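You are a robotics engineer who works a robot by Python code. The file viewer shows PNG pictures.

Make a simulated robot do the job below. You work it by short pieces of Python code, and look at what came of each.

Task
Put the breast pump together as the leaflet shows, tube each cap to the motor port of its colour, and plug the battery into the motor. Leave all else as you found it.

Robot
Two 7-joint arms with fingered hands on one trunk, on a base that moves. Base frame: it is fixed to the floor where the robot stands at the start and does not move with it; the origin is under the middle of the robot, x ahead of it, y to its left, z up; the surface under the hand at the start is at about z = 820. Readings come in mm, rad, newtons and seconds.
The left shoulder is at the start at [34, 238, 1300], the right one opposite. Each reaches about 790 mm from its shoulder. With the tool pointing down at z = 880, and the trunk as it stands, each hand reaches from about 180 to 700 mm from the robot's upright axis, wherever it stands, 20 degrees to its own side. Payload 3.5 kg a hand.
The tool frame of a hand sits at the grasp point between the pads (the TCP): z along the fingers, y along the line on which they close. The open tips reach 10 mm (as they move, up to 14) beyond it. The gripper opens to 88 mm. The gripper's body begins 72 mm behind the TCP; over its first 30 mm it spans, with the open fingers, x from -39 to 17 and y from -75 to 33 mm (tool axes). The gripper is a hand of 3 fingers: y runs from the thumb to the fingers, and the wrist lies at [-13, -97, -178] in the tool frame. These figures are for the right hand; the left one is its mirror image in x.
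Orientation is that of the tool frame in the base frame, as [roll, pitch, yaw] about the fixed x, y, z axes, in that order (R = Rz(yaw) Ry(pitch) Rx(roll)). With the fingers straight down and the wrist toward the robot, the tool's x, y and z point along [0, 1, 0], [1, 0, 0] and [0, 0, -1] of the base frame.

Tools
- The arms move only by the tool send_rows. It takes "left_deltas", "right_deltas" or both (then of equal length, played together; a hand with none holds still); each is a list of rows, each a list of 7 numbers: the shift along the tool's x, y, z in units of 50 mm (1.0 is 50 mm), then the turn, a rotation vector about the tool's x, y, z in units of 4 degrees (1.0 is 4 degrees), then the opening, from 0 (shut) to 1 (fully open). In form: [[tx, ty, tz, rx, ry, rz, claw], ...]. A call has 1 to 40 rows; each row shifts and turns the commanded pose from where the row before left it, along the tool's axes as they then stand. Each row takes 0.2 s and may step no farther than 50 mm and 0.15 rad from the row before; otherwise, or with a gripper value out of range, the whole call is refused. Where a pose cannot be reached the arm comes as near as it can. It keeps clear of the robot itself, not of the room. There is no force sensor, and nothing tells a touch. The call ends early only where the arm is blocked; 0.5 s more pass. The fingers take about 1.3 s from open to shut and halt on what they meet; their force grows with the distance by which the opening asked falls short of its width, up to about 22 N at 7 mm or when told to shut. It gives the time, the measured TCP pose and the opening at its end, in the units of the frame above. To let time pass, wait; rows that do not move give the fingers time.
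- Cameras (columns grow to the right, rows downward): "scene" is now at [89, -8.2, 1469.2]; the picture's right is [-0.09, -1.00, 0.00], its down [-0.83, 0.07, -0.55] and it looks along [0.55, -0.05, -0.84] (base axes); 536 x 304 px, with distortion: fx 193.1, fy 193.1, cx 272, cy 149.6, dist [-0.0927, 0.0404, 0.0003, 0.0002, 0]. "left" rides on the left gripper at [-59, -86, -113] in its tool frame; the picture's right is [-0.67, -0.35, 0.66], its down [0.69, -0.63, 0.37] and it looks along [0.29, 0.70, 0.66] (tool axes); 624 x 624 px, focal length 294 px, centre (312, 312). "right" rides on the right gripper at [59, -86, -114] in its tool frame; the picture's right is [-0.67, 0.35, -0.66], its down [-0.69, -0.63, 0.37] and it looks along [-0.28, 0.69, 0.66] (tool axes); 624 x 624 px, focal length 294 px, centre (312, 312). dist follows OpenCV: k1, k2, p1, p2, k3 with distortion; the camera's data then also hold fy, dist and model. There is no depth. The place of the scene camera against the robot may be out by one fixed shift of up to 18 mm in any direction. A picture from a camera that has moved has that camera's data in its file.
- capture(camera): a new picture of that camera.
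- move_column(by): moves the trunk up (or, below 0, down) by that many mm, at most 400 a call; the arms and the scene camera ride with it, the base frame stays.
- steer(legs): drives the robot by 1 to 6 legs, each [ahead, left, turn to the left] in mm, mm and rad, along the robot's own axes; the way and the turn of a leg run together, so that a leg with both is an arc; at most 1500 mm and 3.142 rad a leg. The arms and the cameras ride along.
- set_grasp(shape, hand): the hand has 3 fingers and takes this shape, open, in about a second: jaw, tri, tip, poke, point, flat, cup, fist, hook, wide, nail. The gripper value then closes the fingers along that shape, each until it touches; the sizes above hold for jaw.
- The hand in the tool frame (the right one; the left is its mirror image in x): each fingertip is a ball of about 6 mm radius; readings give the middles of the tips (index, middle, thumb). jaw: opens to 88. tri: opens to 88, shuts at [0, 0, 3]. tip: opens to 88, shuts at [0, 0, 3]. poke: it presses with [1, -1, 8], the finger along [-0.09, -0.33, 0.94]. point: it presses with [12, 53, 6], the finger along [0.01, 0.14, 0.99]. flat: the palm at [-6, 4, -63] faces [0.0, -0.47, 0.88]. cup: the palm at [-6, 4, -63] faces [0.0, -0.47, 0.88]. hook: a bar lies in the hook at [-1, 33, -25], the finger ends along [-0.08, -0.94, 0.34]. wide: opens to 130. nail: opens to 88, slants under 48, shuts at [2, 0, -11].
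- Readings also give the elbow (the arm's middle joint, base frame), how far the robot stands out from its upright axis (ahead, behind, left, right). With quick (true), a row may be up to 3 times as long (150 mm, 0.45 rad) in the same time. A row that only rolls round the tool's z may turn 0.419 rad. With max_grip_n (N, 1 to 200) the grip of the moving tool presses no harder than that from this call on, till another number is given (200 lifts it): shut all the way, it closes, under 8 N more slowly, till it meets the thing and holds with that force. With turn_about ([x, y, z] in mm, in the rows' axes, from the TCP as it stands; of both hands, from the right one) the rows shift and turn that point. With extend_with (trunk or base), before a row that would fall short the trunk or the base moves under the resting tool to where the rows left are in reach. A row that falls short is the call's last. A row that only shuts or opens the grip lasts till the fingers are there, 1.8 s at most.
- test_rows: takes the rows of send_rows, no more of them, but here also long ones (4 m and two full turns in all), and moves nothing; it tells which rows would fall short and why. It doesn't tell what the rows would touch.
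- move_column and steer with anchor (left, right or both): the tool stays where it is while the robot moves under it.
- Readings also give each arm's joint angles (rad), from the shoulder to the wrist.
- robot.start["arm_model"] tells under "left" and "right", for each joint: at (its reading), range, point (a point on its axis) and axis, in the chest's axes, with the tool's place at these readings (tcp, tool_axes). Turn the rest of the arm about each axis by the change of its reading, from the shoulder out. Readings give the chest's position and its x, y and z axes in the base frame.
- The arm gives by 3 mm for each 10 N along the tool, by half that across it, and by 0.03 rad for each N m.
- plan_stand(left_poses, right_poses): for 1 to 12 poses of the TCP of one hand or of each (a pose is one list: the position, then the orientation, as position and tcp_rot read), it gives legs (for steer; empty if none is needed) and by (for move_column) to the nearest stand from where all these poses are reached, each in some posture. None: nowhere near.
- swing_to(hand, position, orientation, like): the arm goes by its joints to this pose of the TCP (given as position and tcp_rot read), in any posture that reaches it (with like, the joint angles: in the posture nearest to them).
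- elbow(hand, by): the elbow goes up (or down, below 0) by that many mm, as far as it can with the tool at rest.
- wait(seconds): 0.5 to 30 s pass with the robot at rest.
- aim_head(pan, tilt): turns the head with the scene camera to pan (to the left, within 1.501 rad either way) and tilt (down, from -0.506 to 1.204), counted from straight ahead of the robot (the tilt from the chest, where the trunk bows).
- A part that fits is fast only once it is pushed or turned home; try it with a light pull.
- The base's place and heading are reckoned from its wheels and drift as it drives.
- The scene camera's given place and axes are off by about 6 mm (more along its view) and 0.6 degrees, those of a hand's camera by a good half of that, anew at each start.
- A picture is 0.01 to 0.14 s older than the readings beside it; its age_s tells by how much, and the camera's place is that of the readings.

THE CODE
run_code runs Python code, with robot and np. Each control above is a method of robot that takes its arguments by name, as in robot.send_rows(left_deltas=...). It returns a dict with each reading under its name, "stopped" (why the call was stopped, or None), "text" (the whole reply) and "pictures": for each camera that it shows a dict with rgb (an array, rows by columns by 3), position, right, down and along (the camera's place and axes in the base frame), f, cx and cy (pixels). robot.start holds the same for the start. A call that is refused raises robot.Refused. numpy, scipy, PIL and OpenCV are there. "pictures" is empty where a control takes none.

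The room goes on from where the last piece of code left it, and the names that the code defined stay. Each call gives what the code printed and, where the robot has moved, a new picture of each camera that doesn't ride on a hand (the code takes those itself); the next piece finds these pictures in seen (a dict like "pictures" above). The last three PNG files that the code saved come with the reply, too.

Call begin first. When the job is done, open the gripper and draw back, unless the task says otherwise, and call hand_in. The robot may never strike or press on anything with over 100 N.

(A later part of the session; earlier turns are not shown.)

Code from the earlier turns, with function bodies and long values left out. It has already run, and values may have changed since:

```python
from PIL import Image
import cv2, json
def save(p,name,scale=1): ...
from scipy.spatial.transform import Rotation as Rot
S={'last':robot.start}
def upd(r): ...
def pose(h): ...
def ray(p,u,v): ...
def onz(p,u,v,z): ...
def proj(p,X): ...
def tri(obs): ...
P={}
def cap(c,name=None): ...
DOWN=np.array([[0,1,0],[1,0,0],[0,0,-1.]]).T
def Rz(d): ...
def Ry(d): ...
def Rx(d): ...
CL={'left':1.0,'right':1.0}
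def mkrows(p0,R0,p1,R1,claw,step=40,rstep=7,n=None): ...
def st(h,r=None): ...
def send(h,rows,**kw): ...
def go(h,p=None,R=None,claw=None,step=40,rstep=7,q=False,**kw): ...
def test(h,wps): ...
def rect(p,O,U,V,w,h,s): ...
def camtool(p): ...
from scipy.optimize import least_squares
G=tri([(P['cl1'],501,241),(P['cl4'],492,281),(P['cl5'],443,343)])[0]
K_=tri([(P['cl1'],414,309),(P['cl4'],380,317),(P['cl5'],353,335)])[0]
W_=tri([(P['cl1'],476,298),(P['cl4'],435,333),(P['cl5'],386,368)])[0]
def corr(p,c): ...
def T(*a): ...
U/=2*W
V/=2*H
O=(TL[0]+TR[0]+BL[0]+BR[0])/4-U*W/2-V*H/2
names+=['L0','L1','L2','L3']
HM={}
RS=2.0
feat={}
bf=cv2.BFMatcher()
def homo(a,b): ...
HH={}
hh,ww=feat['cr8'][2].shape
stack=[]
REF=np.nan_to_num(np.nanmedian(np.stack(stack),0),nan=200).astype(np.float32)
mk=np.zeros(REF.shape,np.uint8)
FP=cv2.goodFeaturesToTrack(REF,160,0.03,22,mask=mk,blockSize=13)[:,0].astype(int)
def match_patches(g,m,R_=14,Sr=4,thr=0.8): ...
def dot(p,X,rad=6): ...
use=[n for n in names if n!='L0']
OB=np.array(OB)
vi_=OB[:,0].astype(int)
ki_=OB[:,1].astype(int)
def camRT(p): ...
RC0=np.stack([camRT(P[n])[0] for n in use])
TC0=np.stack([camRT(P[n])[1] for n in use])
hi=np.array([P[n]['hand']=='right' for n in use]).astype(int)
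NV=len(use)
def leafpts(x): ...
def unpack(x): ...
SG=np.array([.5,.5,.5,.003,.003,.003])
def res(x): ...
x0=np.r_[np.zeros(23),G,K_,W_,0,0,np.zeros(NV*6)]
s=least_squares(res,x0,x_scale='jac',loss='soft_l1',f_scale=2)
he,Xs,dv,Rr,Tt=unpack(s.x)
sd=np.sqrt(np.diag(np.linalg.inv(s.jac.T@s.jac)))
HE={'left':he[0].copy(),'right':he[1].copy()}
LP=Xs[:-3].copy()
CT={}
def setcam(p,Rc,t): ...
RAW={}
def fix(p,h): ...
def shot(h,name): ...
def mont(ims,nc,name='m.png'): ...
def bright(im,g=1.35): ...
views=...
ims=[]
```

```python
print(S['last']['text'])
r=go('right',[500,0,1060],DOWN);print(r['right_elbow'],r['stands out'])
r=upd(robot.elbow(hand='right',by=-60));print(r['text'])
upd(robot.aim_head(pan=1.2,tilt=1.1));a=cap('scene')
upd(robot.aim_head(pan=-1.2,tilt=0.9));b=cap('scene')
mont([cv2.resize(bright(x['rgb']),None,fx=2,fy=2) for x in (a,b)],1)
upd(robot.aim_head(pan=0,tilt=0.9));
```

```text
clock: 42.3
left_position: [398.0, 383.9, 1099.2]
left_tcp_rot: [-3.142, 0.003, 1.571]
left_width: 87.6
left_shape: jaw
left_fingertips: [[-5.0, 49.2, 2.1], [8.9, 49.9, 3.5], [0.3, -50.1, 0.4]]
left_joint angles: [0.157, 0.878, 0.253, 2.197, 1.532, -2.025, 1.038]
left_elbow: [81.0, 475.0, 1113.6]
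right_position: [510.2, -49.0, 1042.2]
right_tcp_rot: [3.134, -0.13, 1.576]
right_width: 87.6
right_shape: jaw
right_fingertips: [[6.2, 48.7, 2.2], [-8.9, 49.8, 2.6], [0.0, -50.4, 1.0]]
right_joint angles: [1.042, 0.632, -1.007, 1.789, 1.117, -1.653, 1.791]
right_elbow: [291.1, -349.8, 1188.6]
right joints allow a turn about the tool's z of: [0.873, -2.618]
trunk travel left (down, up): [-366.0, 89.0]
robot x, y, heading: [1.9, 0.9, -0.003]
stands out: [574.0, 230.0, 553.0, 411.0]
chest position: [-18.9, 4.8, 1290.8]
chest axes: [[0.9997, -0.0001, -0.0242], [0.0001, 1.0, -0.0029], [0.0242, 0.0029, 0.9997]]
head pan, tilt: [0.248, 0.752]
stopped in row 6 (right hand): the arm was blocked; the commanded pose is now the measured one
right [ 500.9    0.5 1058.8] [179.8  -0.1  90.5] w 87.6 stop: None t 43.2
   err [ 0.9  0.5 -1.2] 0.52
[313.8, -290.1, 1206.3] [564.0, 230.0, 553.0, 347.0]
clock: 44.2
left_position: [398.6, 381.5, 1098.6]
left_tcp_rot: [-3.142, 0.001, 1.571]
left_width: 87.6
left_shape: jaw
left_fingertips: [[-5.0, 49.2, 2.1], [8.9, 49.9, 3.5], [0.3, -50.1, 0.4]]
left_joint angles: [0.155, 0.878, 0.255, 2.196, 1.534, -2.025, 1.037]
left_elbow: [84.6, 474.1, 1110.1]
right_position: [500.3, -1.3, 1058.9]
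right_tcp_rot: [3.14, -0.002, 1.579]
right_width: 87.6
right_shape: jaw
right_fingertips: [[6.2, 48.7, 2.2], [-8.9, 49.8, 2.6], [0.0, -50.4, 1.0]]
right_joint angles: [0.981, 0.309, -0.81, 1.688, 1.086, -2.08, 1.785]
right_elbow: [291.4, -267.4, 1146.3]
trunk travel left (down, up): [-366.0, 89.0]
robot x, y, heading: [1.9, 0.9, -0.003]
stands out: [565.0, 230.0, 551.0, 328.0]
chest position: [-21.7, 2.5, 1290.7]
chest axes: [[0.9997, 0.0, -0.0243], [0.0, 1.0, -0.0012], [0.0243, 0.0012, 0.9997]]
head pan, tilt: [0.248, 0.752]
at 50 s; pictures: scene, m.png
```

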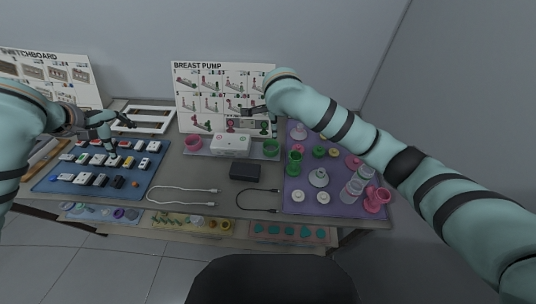

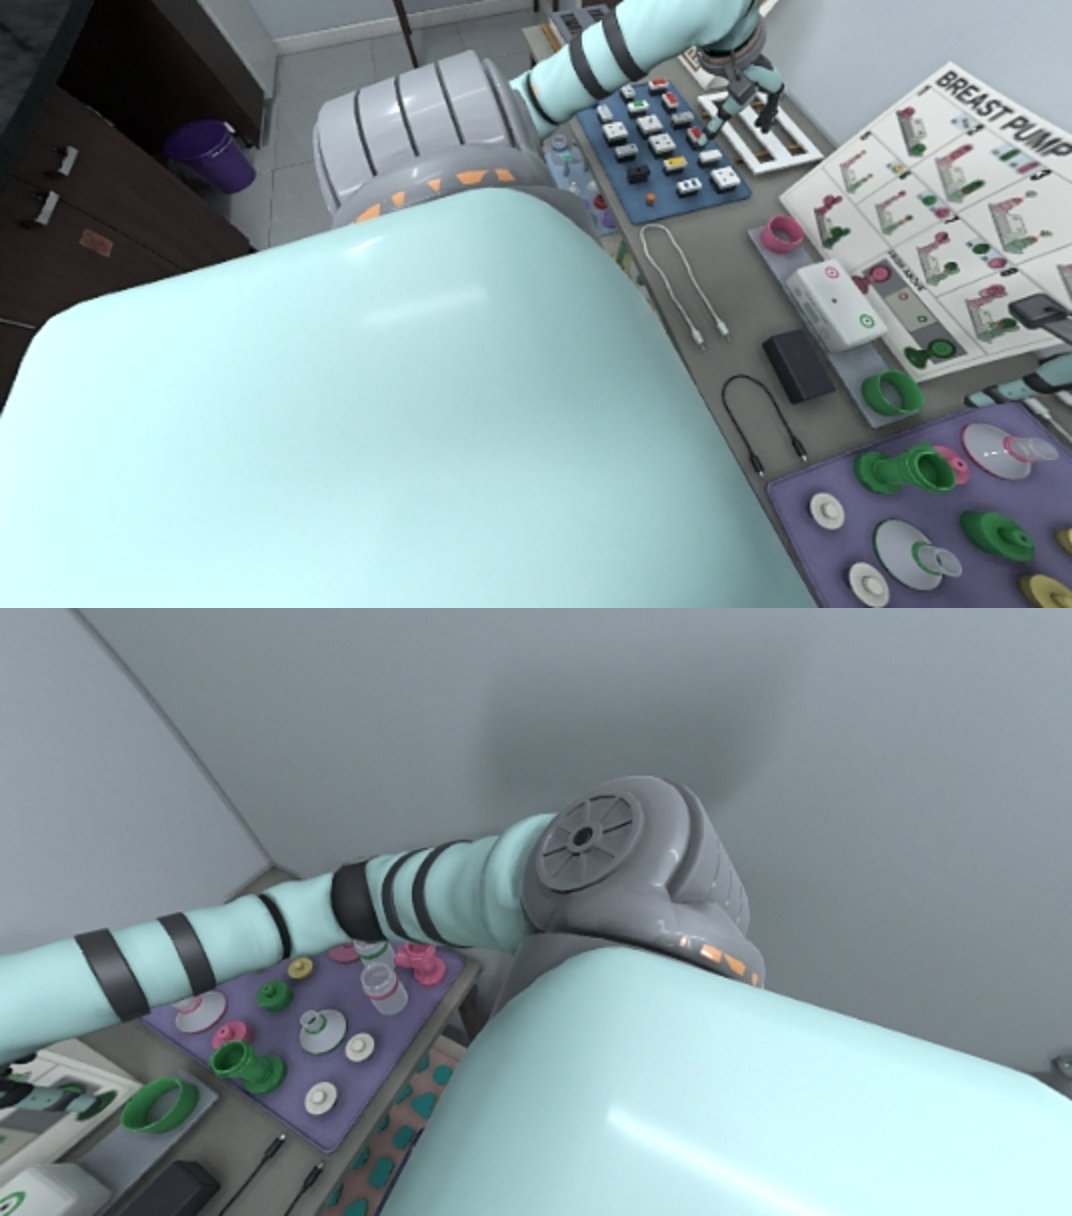

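```python
for uv in [(125,122),(110,95),(138,28),(205,40)]: print(uv,onz(a,*uv,0),onz(a,*uv,100))
print('top',onz(a,52,2,880),onz(a,2,65,880))
r=robot.test_rows(right_deltas=[[0,0,0.5,0,0,0,1]]);print(r)
upd(robot.aim_head(pan=1.5,tilt=0.7));a2=cap('scene');save(a2,'m.png',2.5)
upd(robot.aim_head(pan=0,tilt=0.9));
```

```text
(125, 122) [-961.3  1572.97    0.  ] [-893.39 1470.09  100.  ]
(110, 95) [-1115.48  2015.09     0.  ] [-1037.01  1881.92   100.  ]
(138, 28) [-771.45 3176.53    0.  ] [-716.54 2963.81  100.  ]
(205, 40) [  35.49 2503.37    0.  ] [  35.12 2336.76  100.  ]
top [-737.3  1742.15  880.  ] [-864.26 1202.77  880.  ]
{'stopped': None, 'text': 'every row is in reach\nright fingertips at the last pose, as now bent (base frame): [[550.0, 5.0, 1034.0], [551.0, -9.0, 1033.0], [451.0, -1.0, 1035.0]]', 'every row is in reach': '', 'right fingertips at the last pose, as now bent (base frame)': [[550.0, 5.0, 1034.0], [551.0, -9.0, 1033.0], [451.0, -1.0, 1035.0]], 'pictures': {}}
at 54 s; pictures: scene, m.png
```

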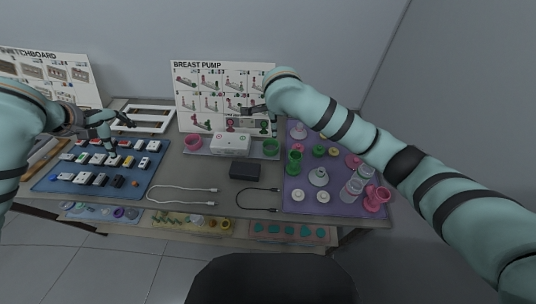

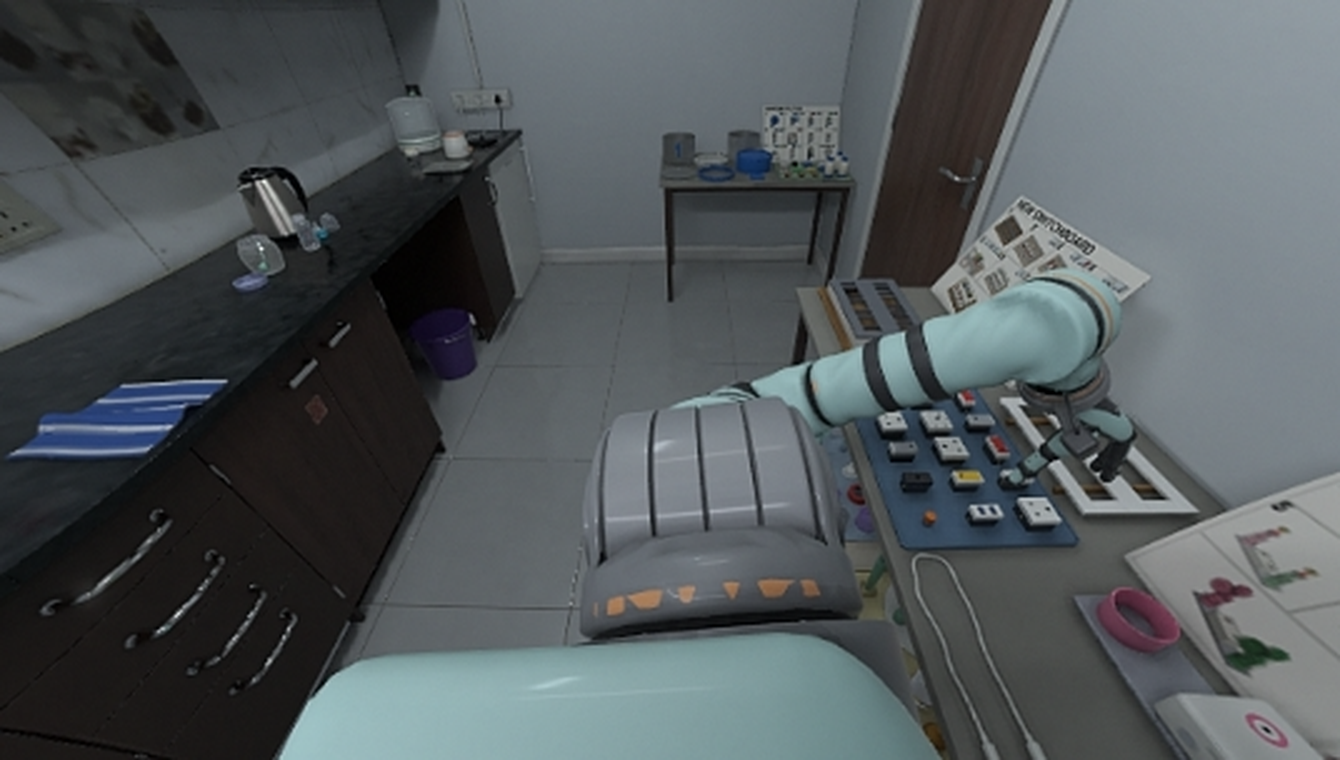

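```python
def ref_affine():
    # homography ref px -> 3D plane
    c=LP.mean(0);u,s_,vt=np.linalg.svd(LP-c);ab=(LP-c)@vt[:2].T
    Hh,_=cv2.findHomography(FP.astype(float),ab);return c,vt[:2],Hh
def refwarp(p):
    cs=np.array([[0,0],[ww,0],[ww,hh],[0,hh.__index__()]],float)
    c,B,Hh=ref_affine();ab=cv2.perspectiveTransform(cs[None],Hh)[0];X=c+ab@B
    Rc,t=camRT(p);K=np.array([[p['f'],0,p['cx']],[0,p['f'],p['cy']],[0,0,1]])
    M=K@Rc.T@np.c_[B.T,c-t]@Hh
    return M
def loc(p,prior=(0.45,0.0012),Sr=6,verbose=True,it=2):
    h=p['hand'];Rc0,t0=camRT(p);q=p
    gray=cv2.cvtColor(p['rgb'],cv2.COLOR_RGB2GRAY).astype(np.float32)
    for i in range(it):
        M=refwarp(q)
        g=cv2.warpPerspective(gray,M,(ww,hh),flags=cv2.INTER_CUBIC|cv2.WARP_INVERSE_MAP)
        m=cv2.warpPerspective((1-HM[h]).astype(np.uint8),M,(ww,hh),flags=cv2.INTER_NEAREST|cv2.WARP_INVERSE_MAP)
        o=match_patches(g,m,Sr=Sr if i==0 else 3,thr=0.85)
        ks=[k for k in o if (LP[k]-t0)@Rc0[:,2]>50]
        if len(ks)<8:
            if verbose:print('loc: few',len(ks))
            return p
        uv=cv2.perspectiveTransform(np.array([[o[k] for k in ks]]),M)[0];X=LP[ks]
        def f(x):
            qq=setcam(p,Rc0@Rot.from_rotvec(x[3:]).as_matrix(),t0+x[:3])
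            return np.r_[((proj(qq,X)-uv)/0.2).ravel(),x[:3]/prior[0],x[3:]/prior[1]]
        s=least_squares(f,np.zeros(6),x_scale=[1,1,1,.003,.003,.003],loss='soft_l1',f_scale=2)
        q=setcam(p,Rc0@Rot.from_rotvec(s.x[3:]).as_matrix(),t0+s.x[:3])
    if verbose:print('loc',len(ks),'dt',s.x[:3],'dr',np.degrees(Rc0@s.x[3:]),'rms',round(float(np.median(np.abs(s.fun[:-6]))*.2),3))
    Rc,t=camRT(q);c=HE[h];Rn=Rc@Rot.from_rotvec(c[3:]).as_matrix().T;Rt=Rn@CT[h][1].T
    q['tcpv']=(t-Rn@c[:3]-Rt@CT[h][0],Rt)
    return q
p=shot('right','t0');q=loc(p,prior=(5,.02));print(p['tcp'][0],p['tcpc'][0],q['tcpv'][0])
r=upd(robot.steer(legs=[[0,220,0]]));print(r['text'])
p=shot('right','t1');q=loc(p,prior=(10,.03),Sr=18,it=3);print(p['tcp'][0],p['tcpc'][0],q.get('tcpv'))
save(p,'m.png')
```

```text
loc 116 dt [ 1.06  0.16 -0.61] dr [-0.03 -0.02 -0.05] rms 0.024
[ 500.4   -1.  1058.9] [ 500.29   -0.83 1059.24] [ 501.34   -0.81 1058.69]
clock: 56.5
left_position: [394.7, 606.9, 1098.0]
left_tcp_rot: [3.141, 0.004, 1.578]
left_width: 87.6
left_shape: jaw
left_fingertips: [[-5.0, 49.2, 2.1], [8.9, 49.9, 3.5], [0.3, -50.1, 0.4]]
left_joint angles: [0.155, 0.878, 0.255, 2.196, 1.534, -2.025, 1.038]
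left_elbow: [78.6, 694.9, 1109.7]
right_position: [499.4, 221.9, 1059.4]
right_tcp_rot: [3.137, -0.004, 1.581]
right_width: 87.6
right_shape: jaw
right_fingertips: [[6.2, 48.7, 2.2], [-8.9, 49.8, 2.6], [0.0, -50.4, 1.0]]
right_joint angles: [0.981, 0.311, -0.812, 1.689, 1.086, -2.08, 1.785]
right_elbow: [288.7, -43.7, 1143.9]
trunk travel left (down, up): [-366.0, 89.0]
robot x, y, heading: [-0.2, 222.4, 0.005]
stands out: [565.0, 230.0, 553.0, 327.0]
chest position: [-22.6, 224.4, 1291.6]
chest axes: [[0.9997, 0.0042, -0.0244], [-0.0043, 1.0, -0.0028], [0.0244, 0.0029, 0.9997]]
head pan, tilt: [0.0, 0.902]
loc 92 dt [2.78 1.87 1.41] dr [ 0.   -0.01 -0.1 ] rms 0.026
[ 499.4  221.9 1059.4] [ 497.99  223.36 1057.52] (array([ 500.68,  225.08, 1058.94]), array([[-0.01,  1.  ,  0.  ],
       [ 1.  ,  0.01,  0.  ],
       [ 0.  ,  0.  , -1.  ]]))
at 57 s; pictures: scene, m.png
```

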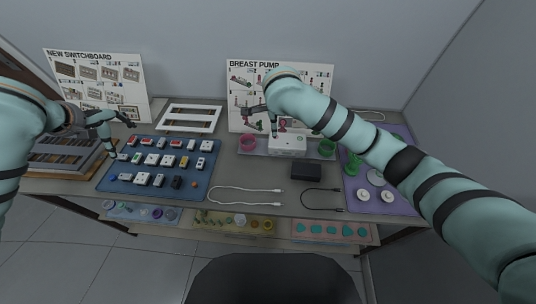

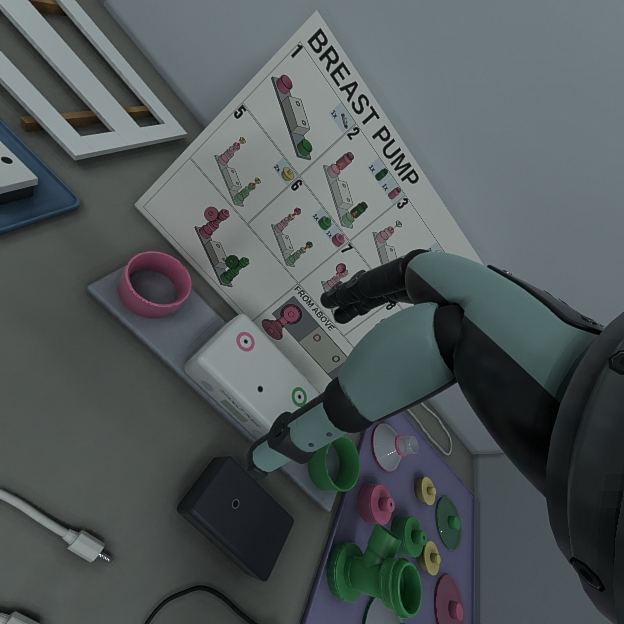

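```python
D={'R':np.eye(3),'t':np.zeros(3)}
def pose(h):
    r=S['last']; return D['R']@np.array(r[h+'_position'],float)+D['t'], D['R']@Rot.from_euler('xyz',r[h+'_tcp_rot']).as_matrix()
def fix(p,h):
    Rc,t=camRT(p);c=HE[h];Rc=D['R']@Rc;t=D['R']@t+D['t']
    q=setcam(p,Rc@Rot.from_rotvec(c[3:]).as_matrix(),t+Rc@c[:3]);q['hand']=h
    Rt=Rc@CT[h][1].T;q['tcpc']=(t-Rt@CT[h][0],Rt);q['tcp']=pose(h)
    return q
LOCS=[]
def shot(h,name,l=True,v=True):
    p=cap(h);RAW[name]=p;q=fix(p,h)
    if l:
        q2=loc(q,prior=S.get('prior',(0.6,0.0012)),Sr=S.get('Sr',6),verbose=v)
        if 'tcpv' in q2: LOCS.append((camRT(q),camRT(q2)))
        q=q2
    q['best']=q.get('tcpv',((q['tcpc'][0]+q['tcp'][0])/2,q['tcpc'][1]))
    q['cmd']=CMD[h];q['width']=S['last'][h+'_width']
    P[name]=q;return q
def updD():
    A=np.array([a[1] for a,b in LOCS]);B=np.array([b[1] for a,b in LOCS])
    yaw=np.mean([Rot.from_matrix(b[0]@a[0].T).as_rotvec()[2] for a,b in LOCS]);Rd=Rot.from_rotvec([0,0,yaw]).as_matrix()
    t=(B-A@Rd.T).mean(0);t[2]=0
    D['R'],D['t']=Rd@D['R'],Rd@D['t']+t
    for h in CMD: CMD[h]=(Rd@CMD[h][0]+t,Rd@CMD[h][1])
    print('D yaw',np.degrees(yaw),'t',t,'resid',B-A@Rd.T-t);LOCS.clear()
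CMD={h:pose(h) for h in ('left','right')}
def wally(x): return -408-0.055*(x-290)
def go(h,p=None,R=None,claw=None,step=40,rstep=7,q=False,chunk=None,**kw):
    p0,R0=CMD[h]
    p=p0 if p is None else np.array(p,float)
    if R is None:R=R0
    if claw is not None: CL[h]=claw
    rows=mkrows(p0,R0,p,R,CL[h],step,rstep);n=len(rows)
    if chunk is None: chunk=3 if (h=='right' and min(p[1],p0[1])<-150 and step>=20) else 40
    rv=Rot.from_matrix(R0.T@R).as_rotvec()
    for i in range(0,n,chunk):
        r=upd(robot.send_rows(**{h+'_deltas':rows[i:i+chunk]},**kw))
        f=min(i+chunk,n)/n
        CMD[h]=(p0+(p-p0)*f,R0@Rot.from_rotvec(rv*f).as_matrix())
        if r['stopped']:
            CMD[h]=pose(h);print('!!STOP',r['stopped']);st(h);raise RuntimeError('stopped')
        e=r['right_elbow']
        if h=='right' and e[1]-wally(e[0])<115 and f<1:
            print('!!elbow near wall',e);st(h);raise RuntimeError('elbow')
    p1,R1=pose(h)
    if not q: print(h,np.round(p1,1),'err',np.round(p1-p,1),np.round(np.degrees(Rot.from_matrix(R1@R.T).as_rotvec()),1),'w',r[h+'_width'],'elb',r[h+'_elbow'],'t',r['clock'])
    return r
def test(h,wps,start=None):
    p0,R0=CMD[h];rows=[]
    for p,R in wps:
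        rows+=mkrows(p0,R0,p,R,CL[h],step=150,rstep=30);p0,R0=p,R
    r=robot.test_rows(**{h+'_deltas':rows}); print(len(rows),'rows:',r['text'].split('\n'+h+' fingertips')[0]); return r
S['prior']=(10,.03);S['Sr']=10
shot('right','t1')
go('right',[540,120,1040],DOWN);shot('right','t2')
go('right',[500,20,1040],Rz(10)@DOWN);shot('right','t3')
go('left',[480,380,1060],Rz(-20)@DOWN);shot('left','t4')
go('left',[400,480,1100],Rz(-20)@DOWN);shot('left','t5')
updD();S['prior']=(0.6,.0012);S['Sr']=6
views=[([520,-140,1040],DOWN),([560,-250,1030],DOWN),([430,-280,1060],Ry(15)@DOWN),([400,-200,1050],Ry(20)@Rz(-30)@DOWN),([380,-120,1050],Ry(20)@Rz(-65)@DOWN),([480,-80,1040],Rz(-65)@DOWN)]
test('right',views)
```

```text
loc 92 dt [2.79 1.85 1.43] dr [ 0.  -0.  -0.1] rms 0.025
right [ 539.2  120.2 1041.4] err [-0.8  0.2  1.4] [ 0.3 -0.1  0.1] w 87.6 elb [275.7, -117.9, 1145.0] t 57.7
loc 115 dt [ 3.26  0.76 -0.32] dr [-0.04  0.02 -0.08] rms 0.027
right [ 499.6   20.4 1041.6] err [-0.4  0.4  1.6] [ 0.1  0.1 -0.3] w 87.6 elb [213.3, -210.0, 1151.5] t 58.8
loc 137 dt [ 2.66  1.35 -0.3 ] dr [-0.05 -0.09 -0.14] rms 0.026
left [ 479.7  375.8 1059.8] err [-0.3 -4.2 -0.2] [ 0.5 -0.   0.1] w 87.6 elb [207.9, 580.5, 1085.1] t 60.8
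loc 136 dt [ 2.9   0.73 -0.46] dr [ 0.03  0.01 -0.2 ] rms 0.029
left [ 400.   476.4 1100.3] err [ 0.  -3.6  0.3] [ 0.3 -0.3 -0.3] w 87.6 elb [137.3, 670.9, 1106.5] t 62.1
loc 155 dt [1.44 1.2  0.52] dr [ 0.05 -0.07 -0.13] rms 0.034
D yaw -0.13117040078069953 t [2.   2.06 0.  ] resid [[ 0.14  0.72  1.43]
 [ 0.84 -0.27 -0.32]
 [ 0.51  0.21 -0.3 ]
 [ 0.1  -0.47 -0.46]
 [-1.59 -0.18  0.52]]
9 rows: every row is in reach
at 62 s; pictures: scene
```

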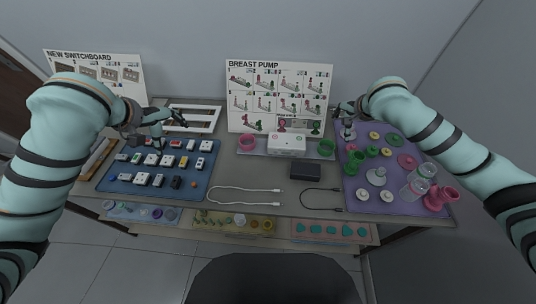

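```python
ims=[]
def elb(h,by):
    r=upd(robot.elbow(hand=h,by=by));print('elbow',r[h+'_elbow'],r['stopped']);return r
elb('right',-50)
for i,(pp,RR) in enumerate(views):
    r=go('right',pp,RR,chunk=2)
    p=shot('right','m%d'%(i));ims.append(bright(p['rgb']));print(r['stands out'])
    mont(ims,3)
```

```text
elbow [202.4, -180.1, 1104.9] None
right [ 519.6 -136.7 1038.1] err [-0.4  3.3 -1.9] [0.3 0.1 0.3] w 87.6 elb [161.7, -233.5, 1132.2] t 66.5
loc 59 dt [ 0.61 -0.46  0.07] dr [-0.08 -0.05  0.01] rms 0.027
[583.0, 230.0, 524.0, 532.0]
right [ 559.9 -247.8 1029.9] err [-0.1  2.2 -0.1] [0.2 0.1 0.2] w 87.6 elb [176.9, -239.5, 1153.8] t 68.1
loc: few 7
[623.0, 230.0, 524.0, 546.0]
right [ 426.9 -278.1 1058.5] err [-3.1  1.9 -1.5] [-0.1 -0.4  0.1] w 87.6 elb [96.0, -296.8, 1194.0] t 69.8
loc: few 5
[497.0, 230.0, 523.0, 591.0]
!!elbow near wall [98.2, -299.8, 1204.1]
right [ 415.9 -248.1 1055.2] [-163.5    3.8   78.6] w 87.6 stop: None t 70.7
Traceback (most recent call last):
  File "code17", line 7, in <module>
    r=go('right',pp,RR,chunk=2)
  File "code16", line 45, in go
    print('!!elbow near wall',e);st(h);raise RuntimeError('elbow')
                                       ^^^^^^^^^^^^^^^^^^^^^^^^^^^
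RuntimeError: elbow
at 71 s; pictures: scene, m.png
```

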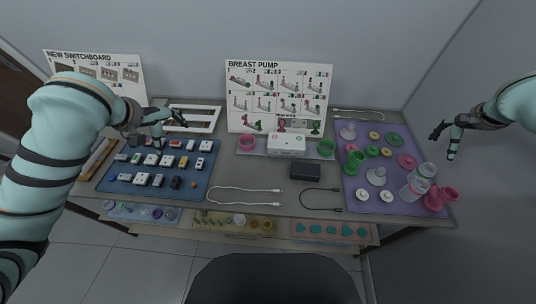

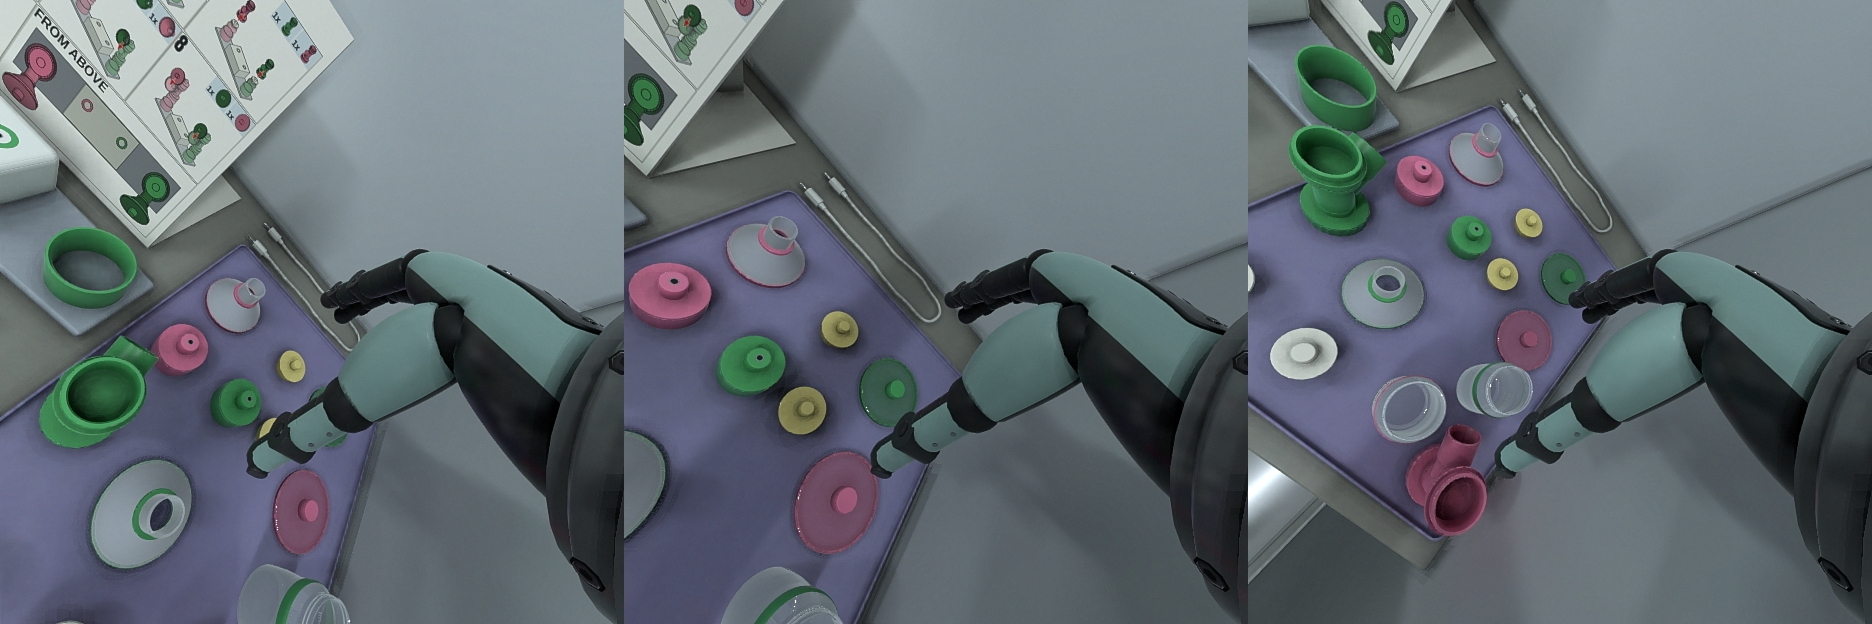

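```python
for n,uv in [('m2',(180,572)),('m2',(300,410)),('m1',(275,550)),('m1',(250,610)),('m0',(378,440)),('m0',(340,590))]: print(n,onz(P[n],*uv,820))
elb('right',-70)
ims=[]
for i,(pp,RR) in enumerate([([420,-190,1050],Ry(15)@Rz(-30)@DOWN),([400,-120,1050],Ry(15)@Rz(-55)@DOWN),([480,-80,1040],Rz(-60)@DOWN)]):
    r=go('right',pp,RR,chunk=2)
    p=shot('right','m%d'%(i+3));ims.append(bright(p['rgb']));print(r['stands out'],r['right_joint angles'])
    mont(ims,3)
```

```text
m2 [ 267.01 -397.79  820.  ]
m2 [ 471.81 -419.29  820.  ]
m1 [ 514.14 -420.42  820.  ]
m1 [ 465.9  -417.52  820.  ]
m0 [ 674.94 -437.54  820.  ]
m0 [ 477.28 -427.39  820.  ]
elbow [113.7, -259.3, 1133.0] None
right [ 421.6 -189.2 1050.3] err [1.6 0.8 0.3] [ 0.1 -0.1 -0.2] w 87.6 elb [130.3, -255.7, 1139.0] t 73.4
loc: few 0
[481.0, 230.0, 525.0, 553.0] [0.356, 0.951, -0.075, 1.937, 1.534, -2.351, 1.693]
right [ 399.8 -118.3 1049.4] err [-0.2  1.7 -0.6] [-0.1 -0.2  0. ] w 87.6 elb [188.7, -264.3, 1225.2] t 75.3
loc: few 0
[469.0, 230.0, 525.0, 557.0] [0.766, 1.171, -0.77, 2.053, 1.951, -2.574, 2.786]
right [ 479.8  -81.5 1038.6] err [-0.2 -1.5 -1.4] [-0.2  0.  -0.1] w 87.6 elb [234.7, -227.0, 1208.4] t 77.6
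loc: few 0
[517.0, 230.0, 525.0, 519.0] [0.902, 1.002, -0.911, 1.881, 1.593, -2.396, 2.822]
at 78 s; pictures: scene, m.png
```

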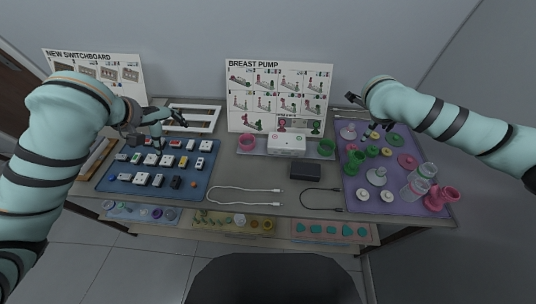

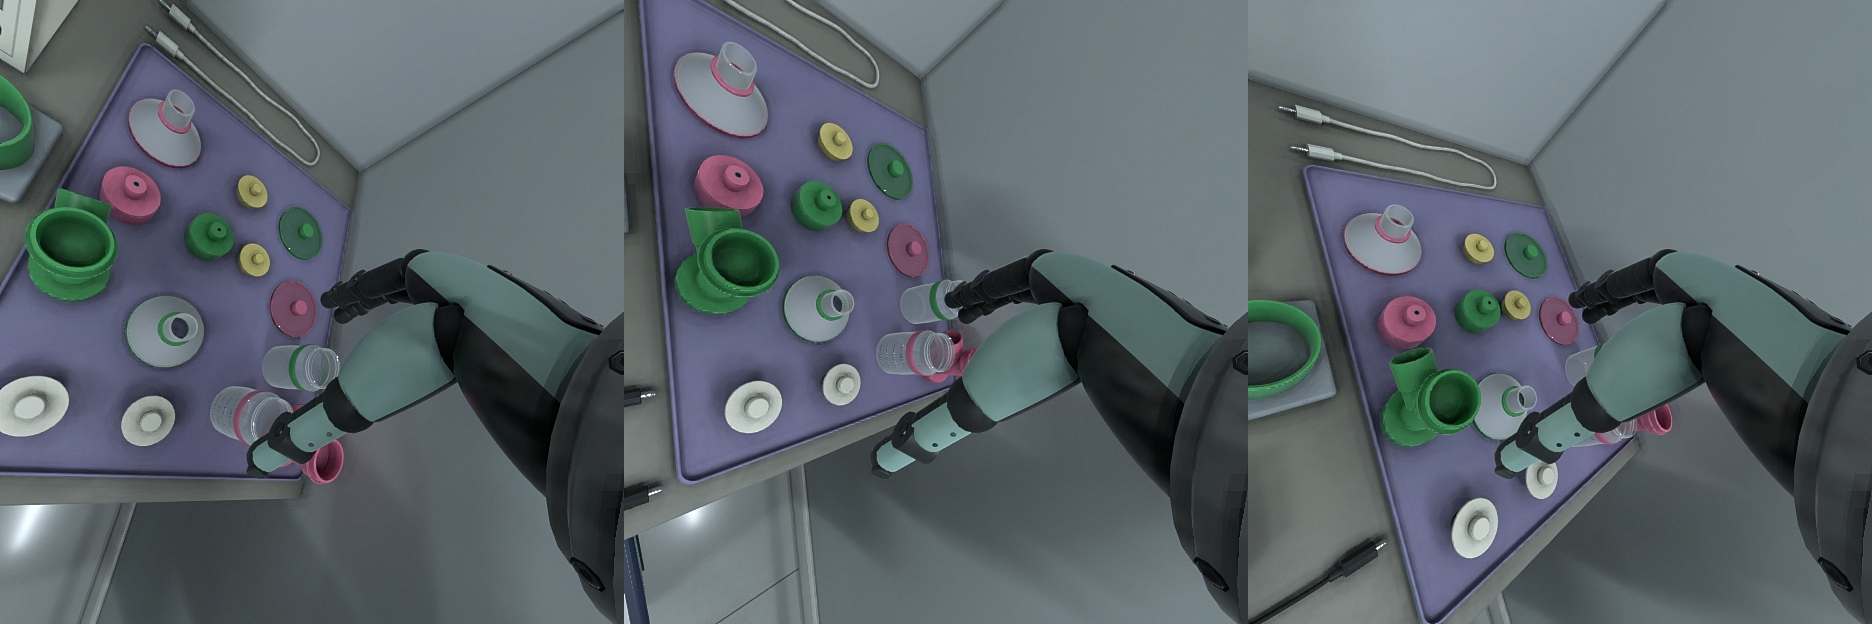

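```python
go('right',[420,-150,1150],DOWN)
wp=[([450,200,1030],Rz(-40)@Ry(-25)@DOWN),([450,90,960],Rz(-50)@Ry(-50)@DOWN),([400,20,950],Rz(-55)@Ry(-55)@DOWN)]
test('left',wp)
ims=[]
for i,(pp,RR) in enumerate(wp):
    r=go('left',pp,RR)
    p=shot('left','s%d'%i);print(p['position']);ims.append(p['rgb'])
mont([cv2.resize(bright(x,1.2),None,fx=1.5,fy=1.5,interpolation=cv2.INTER_CUBIC) for x in ims[1:]],2)
```

```text
right [ 419.4 -148.7 1149.2] err [-0.6  1.3 -0.8] [ 0.3 -0.   0.3] w 87.6 elb [77.7, -313.4, 1311.8] t 79.8
4 rows: every row is in reach
left [ 448.3  197.4 1031.7] err [-1.7 -2.6  1.7] [ 0.1 -0.  -0.2] w 87.6 elb [153.0, 503.5, 1025.6] t 82.5
loc 55 dt [-1.02 -0.18 -0.16] dr [-0.03 -0.    0.06] rms 0.04
[ 312.12  233.41 1096.53]
left [450.   88.7 959.1] err [ 0.  -1.3 -0.9] [ 0.5  0.  -0.3] w 87.7 elb [142.1, 467.7, 1013.4] t 83.8
loc 41 dt [ 0.58 -1.05  0.09] dr [ 0.17 -0.06 -0.09] rms 0.031
[311.28 160.83 965.62]
left [396.6  18.2 949.8] err [-3.4 -1.8 -0.2] [0.3 0.1 0.2] w 87.7 elb [120.3, 417.9, 1011.6] t 84.9
loc 55 dt [-0.44 -0.49  1.03] dr [ 0.02 -0.09 -0.02] rms 0.03
[264.93 100.68 941.97]
at 85 s; pictures: scene, m.png
```

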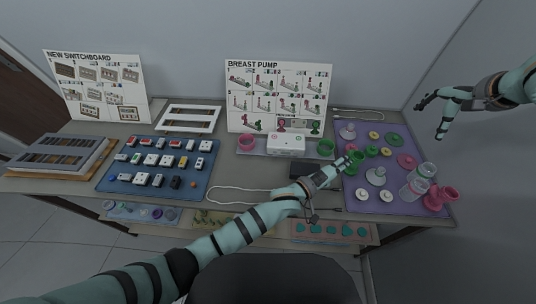

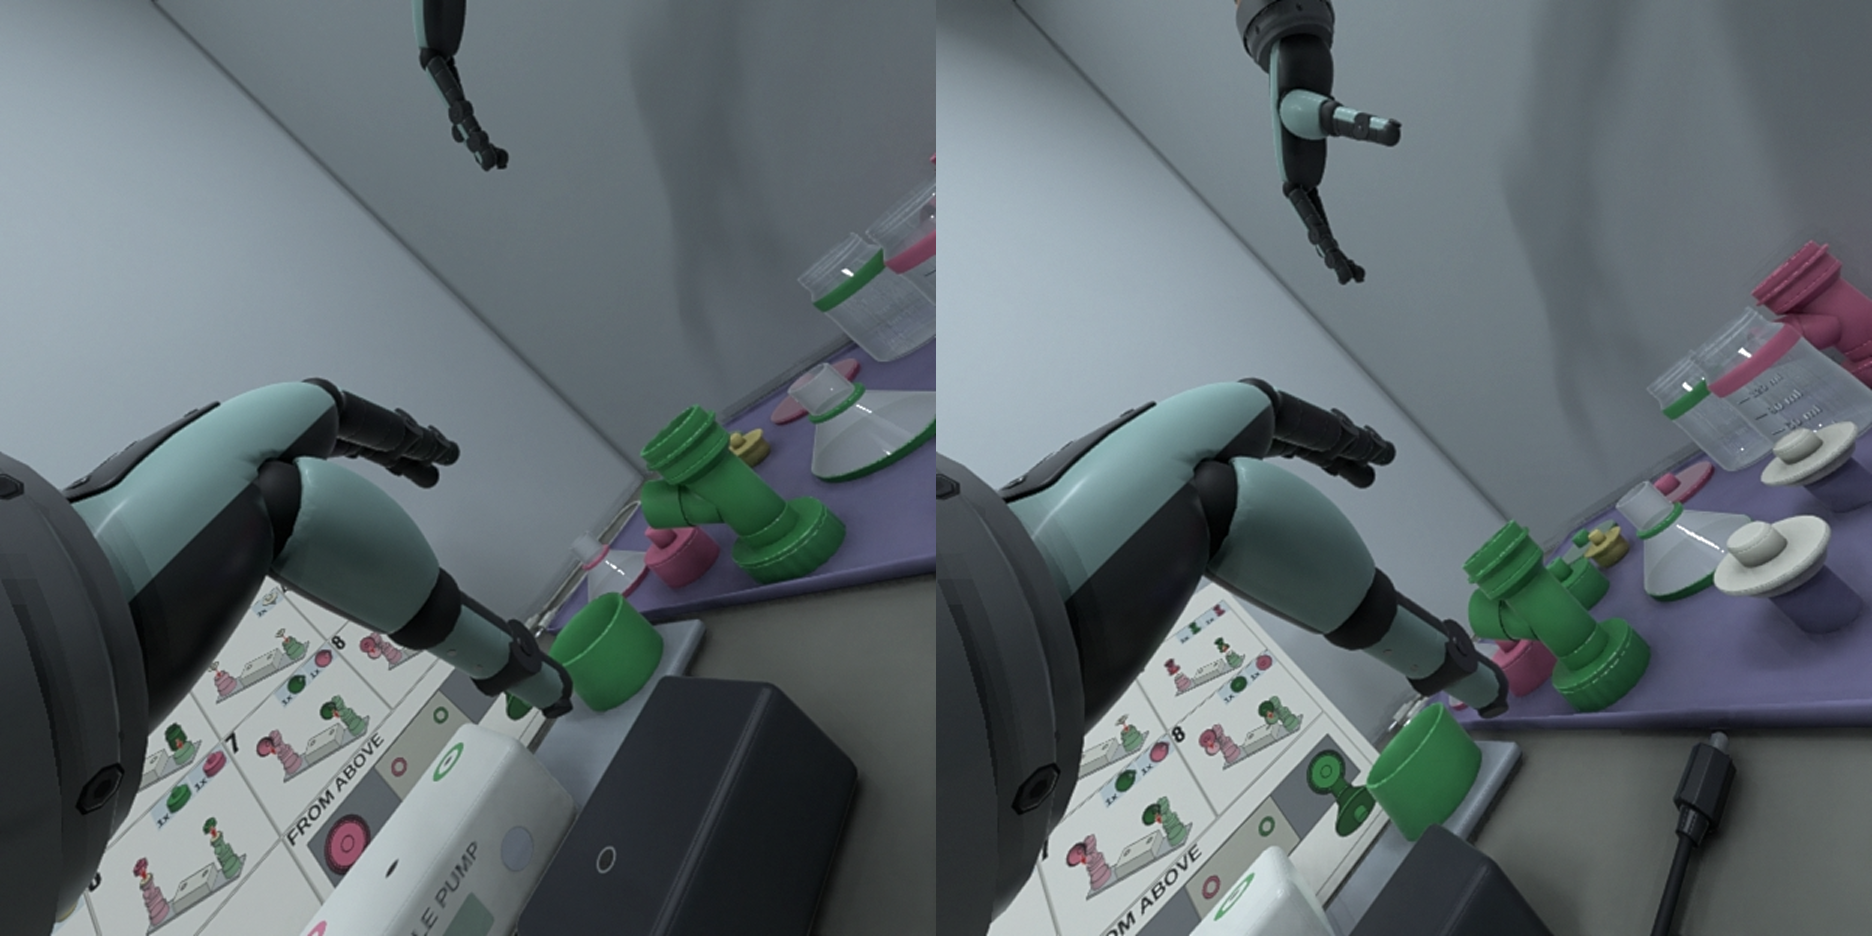

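```python
go('left',[430,250,1080],Rz(-40)@Ry(-20)@DOWN)
go('right',[450,-100,1100],DOWN)
C={}
for k,a in dict(pcap=('m0',191,342,'m1',50,282,'m2',175,168,'m3',136,184),gcap=('m0',248,397,'m1',136,358,'m2',228,229,'m3',217,231),y1=('m0',296,366,'m1',219,326,'m2',284,221,'m3',257,190),y2=('m1',183,409,'m2',258,273,'m3',259,259),gcov=('m1',273,389,'m2',323,276,'m3',306,231),pcov=('m0',311,509,'m1',223,500,'m2',282,339,'m3',300,308),gsh=('m0',165,516,'m2',140,279,'m3',185,327,'m4',217,301),psh=('m0',254,290,'m1',158,229,'m2',243,132,'m3',180,101),gbody=('m0',103,390,'m2',79,150,'m3',70,238,'m4',116,258,'m5',204,398),pbody=('m2',209,504,'m3',325,463,'m5',410,420),v1=('m3',30,407,'m4',134,407,'m5',233,527),v2=('m2',55,352,'m3',151,421,'m4',222,384),pbot=('m2',167,414,'m4',312,353),gbot=('m2',260,389,'m3',321,369),ghold=('m0',90,258,'cr0',170,310,'cr2',267,394),phold=('t1',155,277,'cr2',187,152,'cl1',352,384)).items():
    X,e=T(*a);C[k]=X;print(k,X,e)
def vcam(p,X,size=120,px=480,up=(0,0,1)):
    o=np.array(p['position']);a=np.array(X)-o;d=np.linalg.norm(a);a/=d
    up=np.array(up,float)
    if abs(a@up)>0.97: up=np.array([1.,0,0])
    r=np.cross(a,up);r/=np.linalg.norm(r);dn=np.cross(a,r)
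    f=px*d/size;q={'position':o,'right':r,'down':dn,'along':a,'f':f,'cx':(px-1)/2,'cy':(px-1)/2}
    uu,vv=np.meshgrid(np.arange(px),np.arange(px))
    Xs_=o+100*(((uu.reshape(-1,1)-q['cx'])*r+(vv.reshape(-1,1)-q['cy'])*dn)/f+a)
    m=proj(p,Xs_).astype(np.float32)
    if (Xs_[0]-o)@np.array(p['along'])<=0: m[:]=-9
    im=cv2.remap(p['rgb'],m[:,0].reshape(px,px),m[:,1].reshape(px,px),cv2.INTER_CUBIC)
    g=235/max(60,np.percentile(im,99));q['rgb']=bright(im,min(g,2.2)).copy();return q
def basis(n):
    n=np.array(n,float);n/=np.linalg.norm(n);a=np.cross(n,[0,1,0] if abs(n[1])<.9 else [1,0,0]);a/=np.linalg.norm(a);return a,np.cross(n,a),n
def circ(c,r,n=(0,0,1),N=72):
    a,b,n=basis(n);t=np.linspace(0,2*np.pi,N,endpoint=False)[:,None];return np.array(c)+r*(np.cos(t)*a+np.sin(t)*b)
def draw(q,X,col=(255,0,0),r=1):
    for u,v in proj(q,X):
        if abs(u)<5000 and abs(v)<5000: cv2.circle(q['rgb'],(int(round(u*4)),int(round(v*4))),r*4,col,-1,cv2.LINE_AA,2)
def show(ns,X,size=120,px=460,circs=(),pts=(),nc=4,name='m.png',ret=False):
    ims=[]
    for i,n in enumerate(ns):
        q=vcam(P[n],X,size,px);P['v%d'%i]=q
        for cc in circs: draw(q,circ(*cc,N=36) if len(cc)>2 else circ(*cc,N=36),(255,255,0))
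        if len(pts):draw(q,pts,(255,0,0),2)
        cv2.putText(q['rgb'],n,(5,18),0,0.6,(255,255,255),1);ims.append(q['rgb'])
    if ret: return ims
    mont(ims,min(nc,len(ims)),name)
def side(n,c,size=140,s=6,z0=None):
    # view on vertical plane through axis c facing the camera, with mm ticks
    p=P[n];d=np.array(c)-p['position'];d[2]=0;d/=np.linalg.norm(d);r=np.cross(d,[0,0,1])
    O_=np.array([c[0],c[1],(815 if z0 is None else z0)+size])-r*size/2
    im=bright(rect(p,O_,r,[0,0,-1],size,size,s),1.5).copy()
    for z in range(int(O_[2]-size)//10*10+10,int(O_[2]),10):
        v=int((O_[2]-z)*s);cv2.line(im,(0,v),(12,v),(255,255,0));cv2.line(im,(int(size*s/2)-3,v),(int(size*s/2)+3,v),(255,255,0));cv2.putText(im,str(z),(14,v+4),0,.4,(255,255,0))
    for x in range(-int(size/2)//10*10+10,int(size/2),10):
        u=int((x+size/2)*s);cv2.line(im,(u,0),(u,12),(255,255,0));cv2.putText(im,str(x),(u-8,26),0,.4,(255,255,0))
    return im
mont([side('s1',C['gbody']),side('s2',C['gbody']),side('s1',C['gsh']),side('s2',C['pbot'])],2)
```

```text
left [ 428.3  251.2 1077.4] err [-1.7  1.2 -2.6] [ 0.  -0.2 -0.2] w 87.7 elb [172.6, 541.2, 1045.0] t 86.7
right [ 449.5  -98.5 1101.3] err [-0.5  1.5  1.3] [ 0.2 -0.   0.3] w 87.6 elb [132.1, -297.1, 1249.6] t 87.6
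pcap [ 570.28 -100.83  867.93] [1.24 0.48 0.48 0.97]
gcap [ 566.43 -184.65  862.28] [1.65 0.36 0.76 2.75]
y1 [ 646.99 -222.58  854.34] [0.47 2.5  1.04 1.39]
y2 [ 559.62 -246.5   851.22] [1.08 0.65 1.27]
gcov [ 644.03 -322.2   836.64] [0.39 2.27 2.32]
pcov [ 521.19 -329.68  841.21] [1.83 0.2  0.27 1.99]
gsh [ 448.66 -170.21  881.41] [0.11 0.9  2.1  1.51]
psh [ 665.29 -112.66  884.99] [1.96 0.37 1.63 1.38]
gbody [482.68 -75.58 922.58] [0.83 0.62 1.58 1.08 0.98]
pbody [ 335.85 -340.32  913.72] [2.33 1.4  2.18]
v1 [367.   -85.8  860.26] [0.25 0.65 0.62]
v2 [ 361.56 -169.19  862.16] [0.26 0.54 0.33]
pbot [ 372.42 -266.65  907.79] [0.21 0.21]
gbot [ 434.11 -317.33  915.91] [1.13 1.13]
ghold [573.7   13.26 855.6 ] [3.37 0.47 3.25]
phold [597.75 331.12 855.69] [3.7  3.13 5.3 ]
at 88 s; pictures: scene, m.png
```

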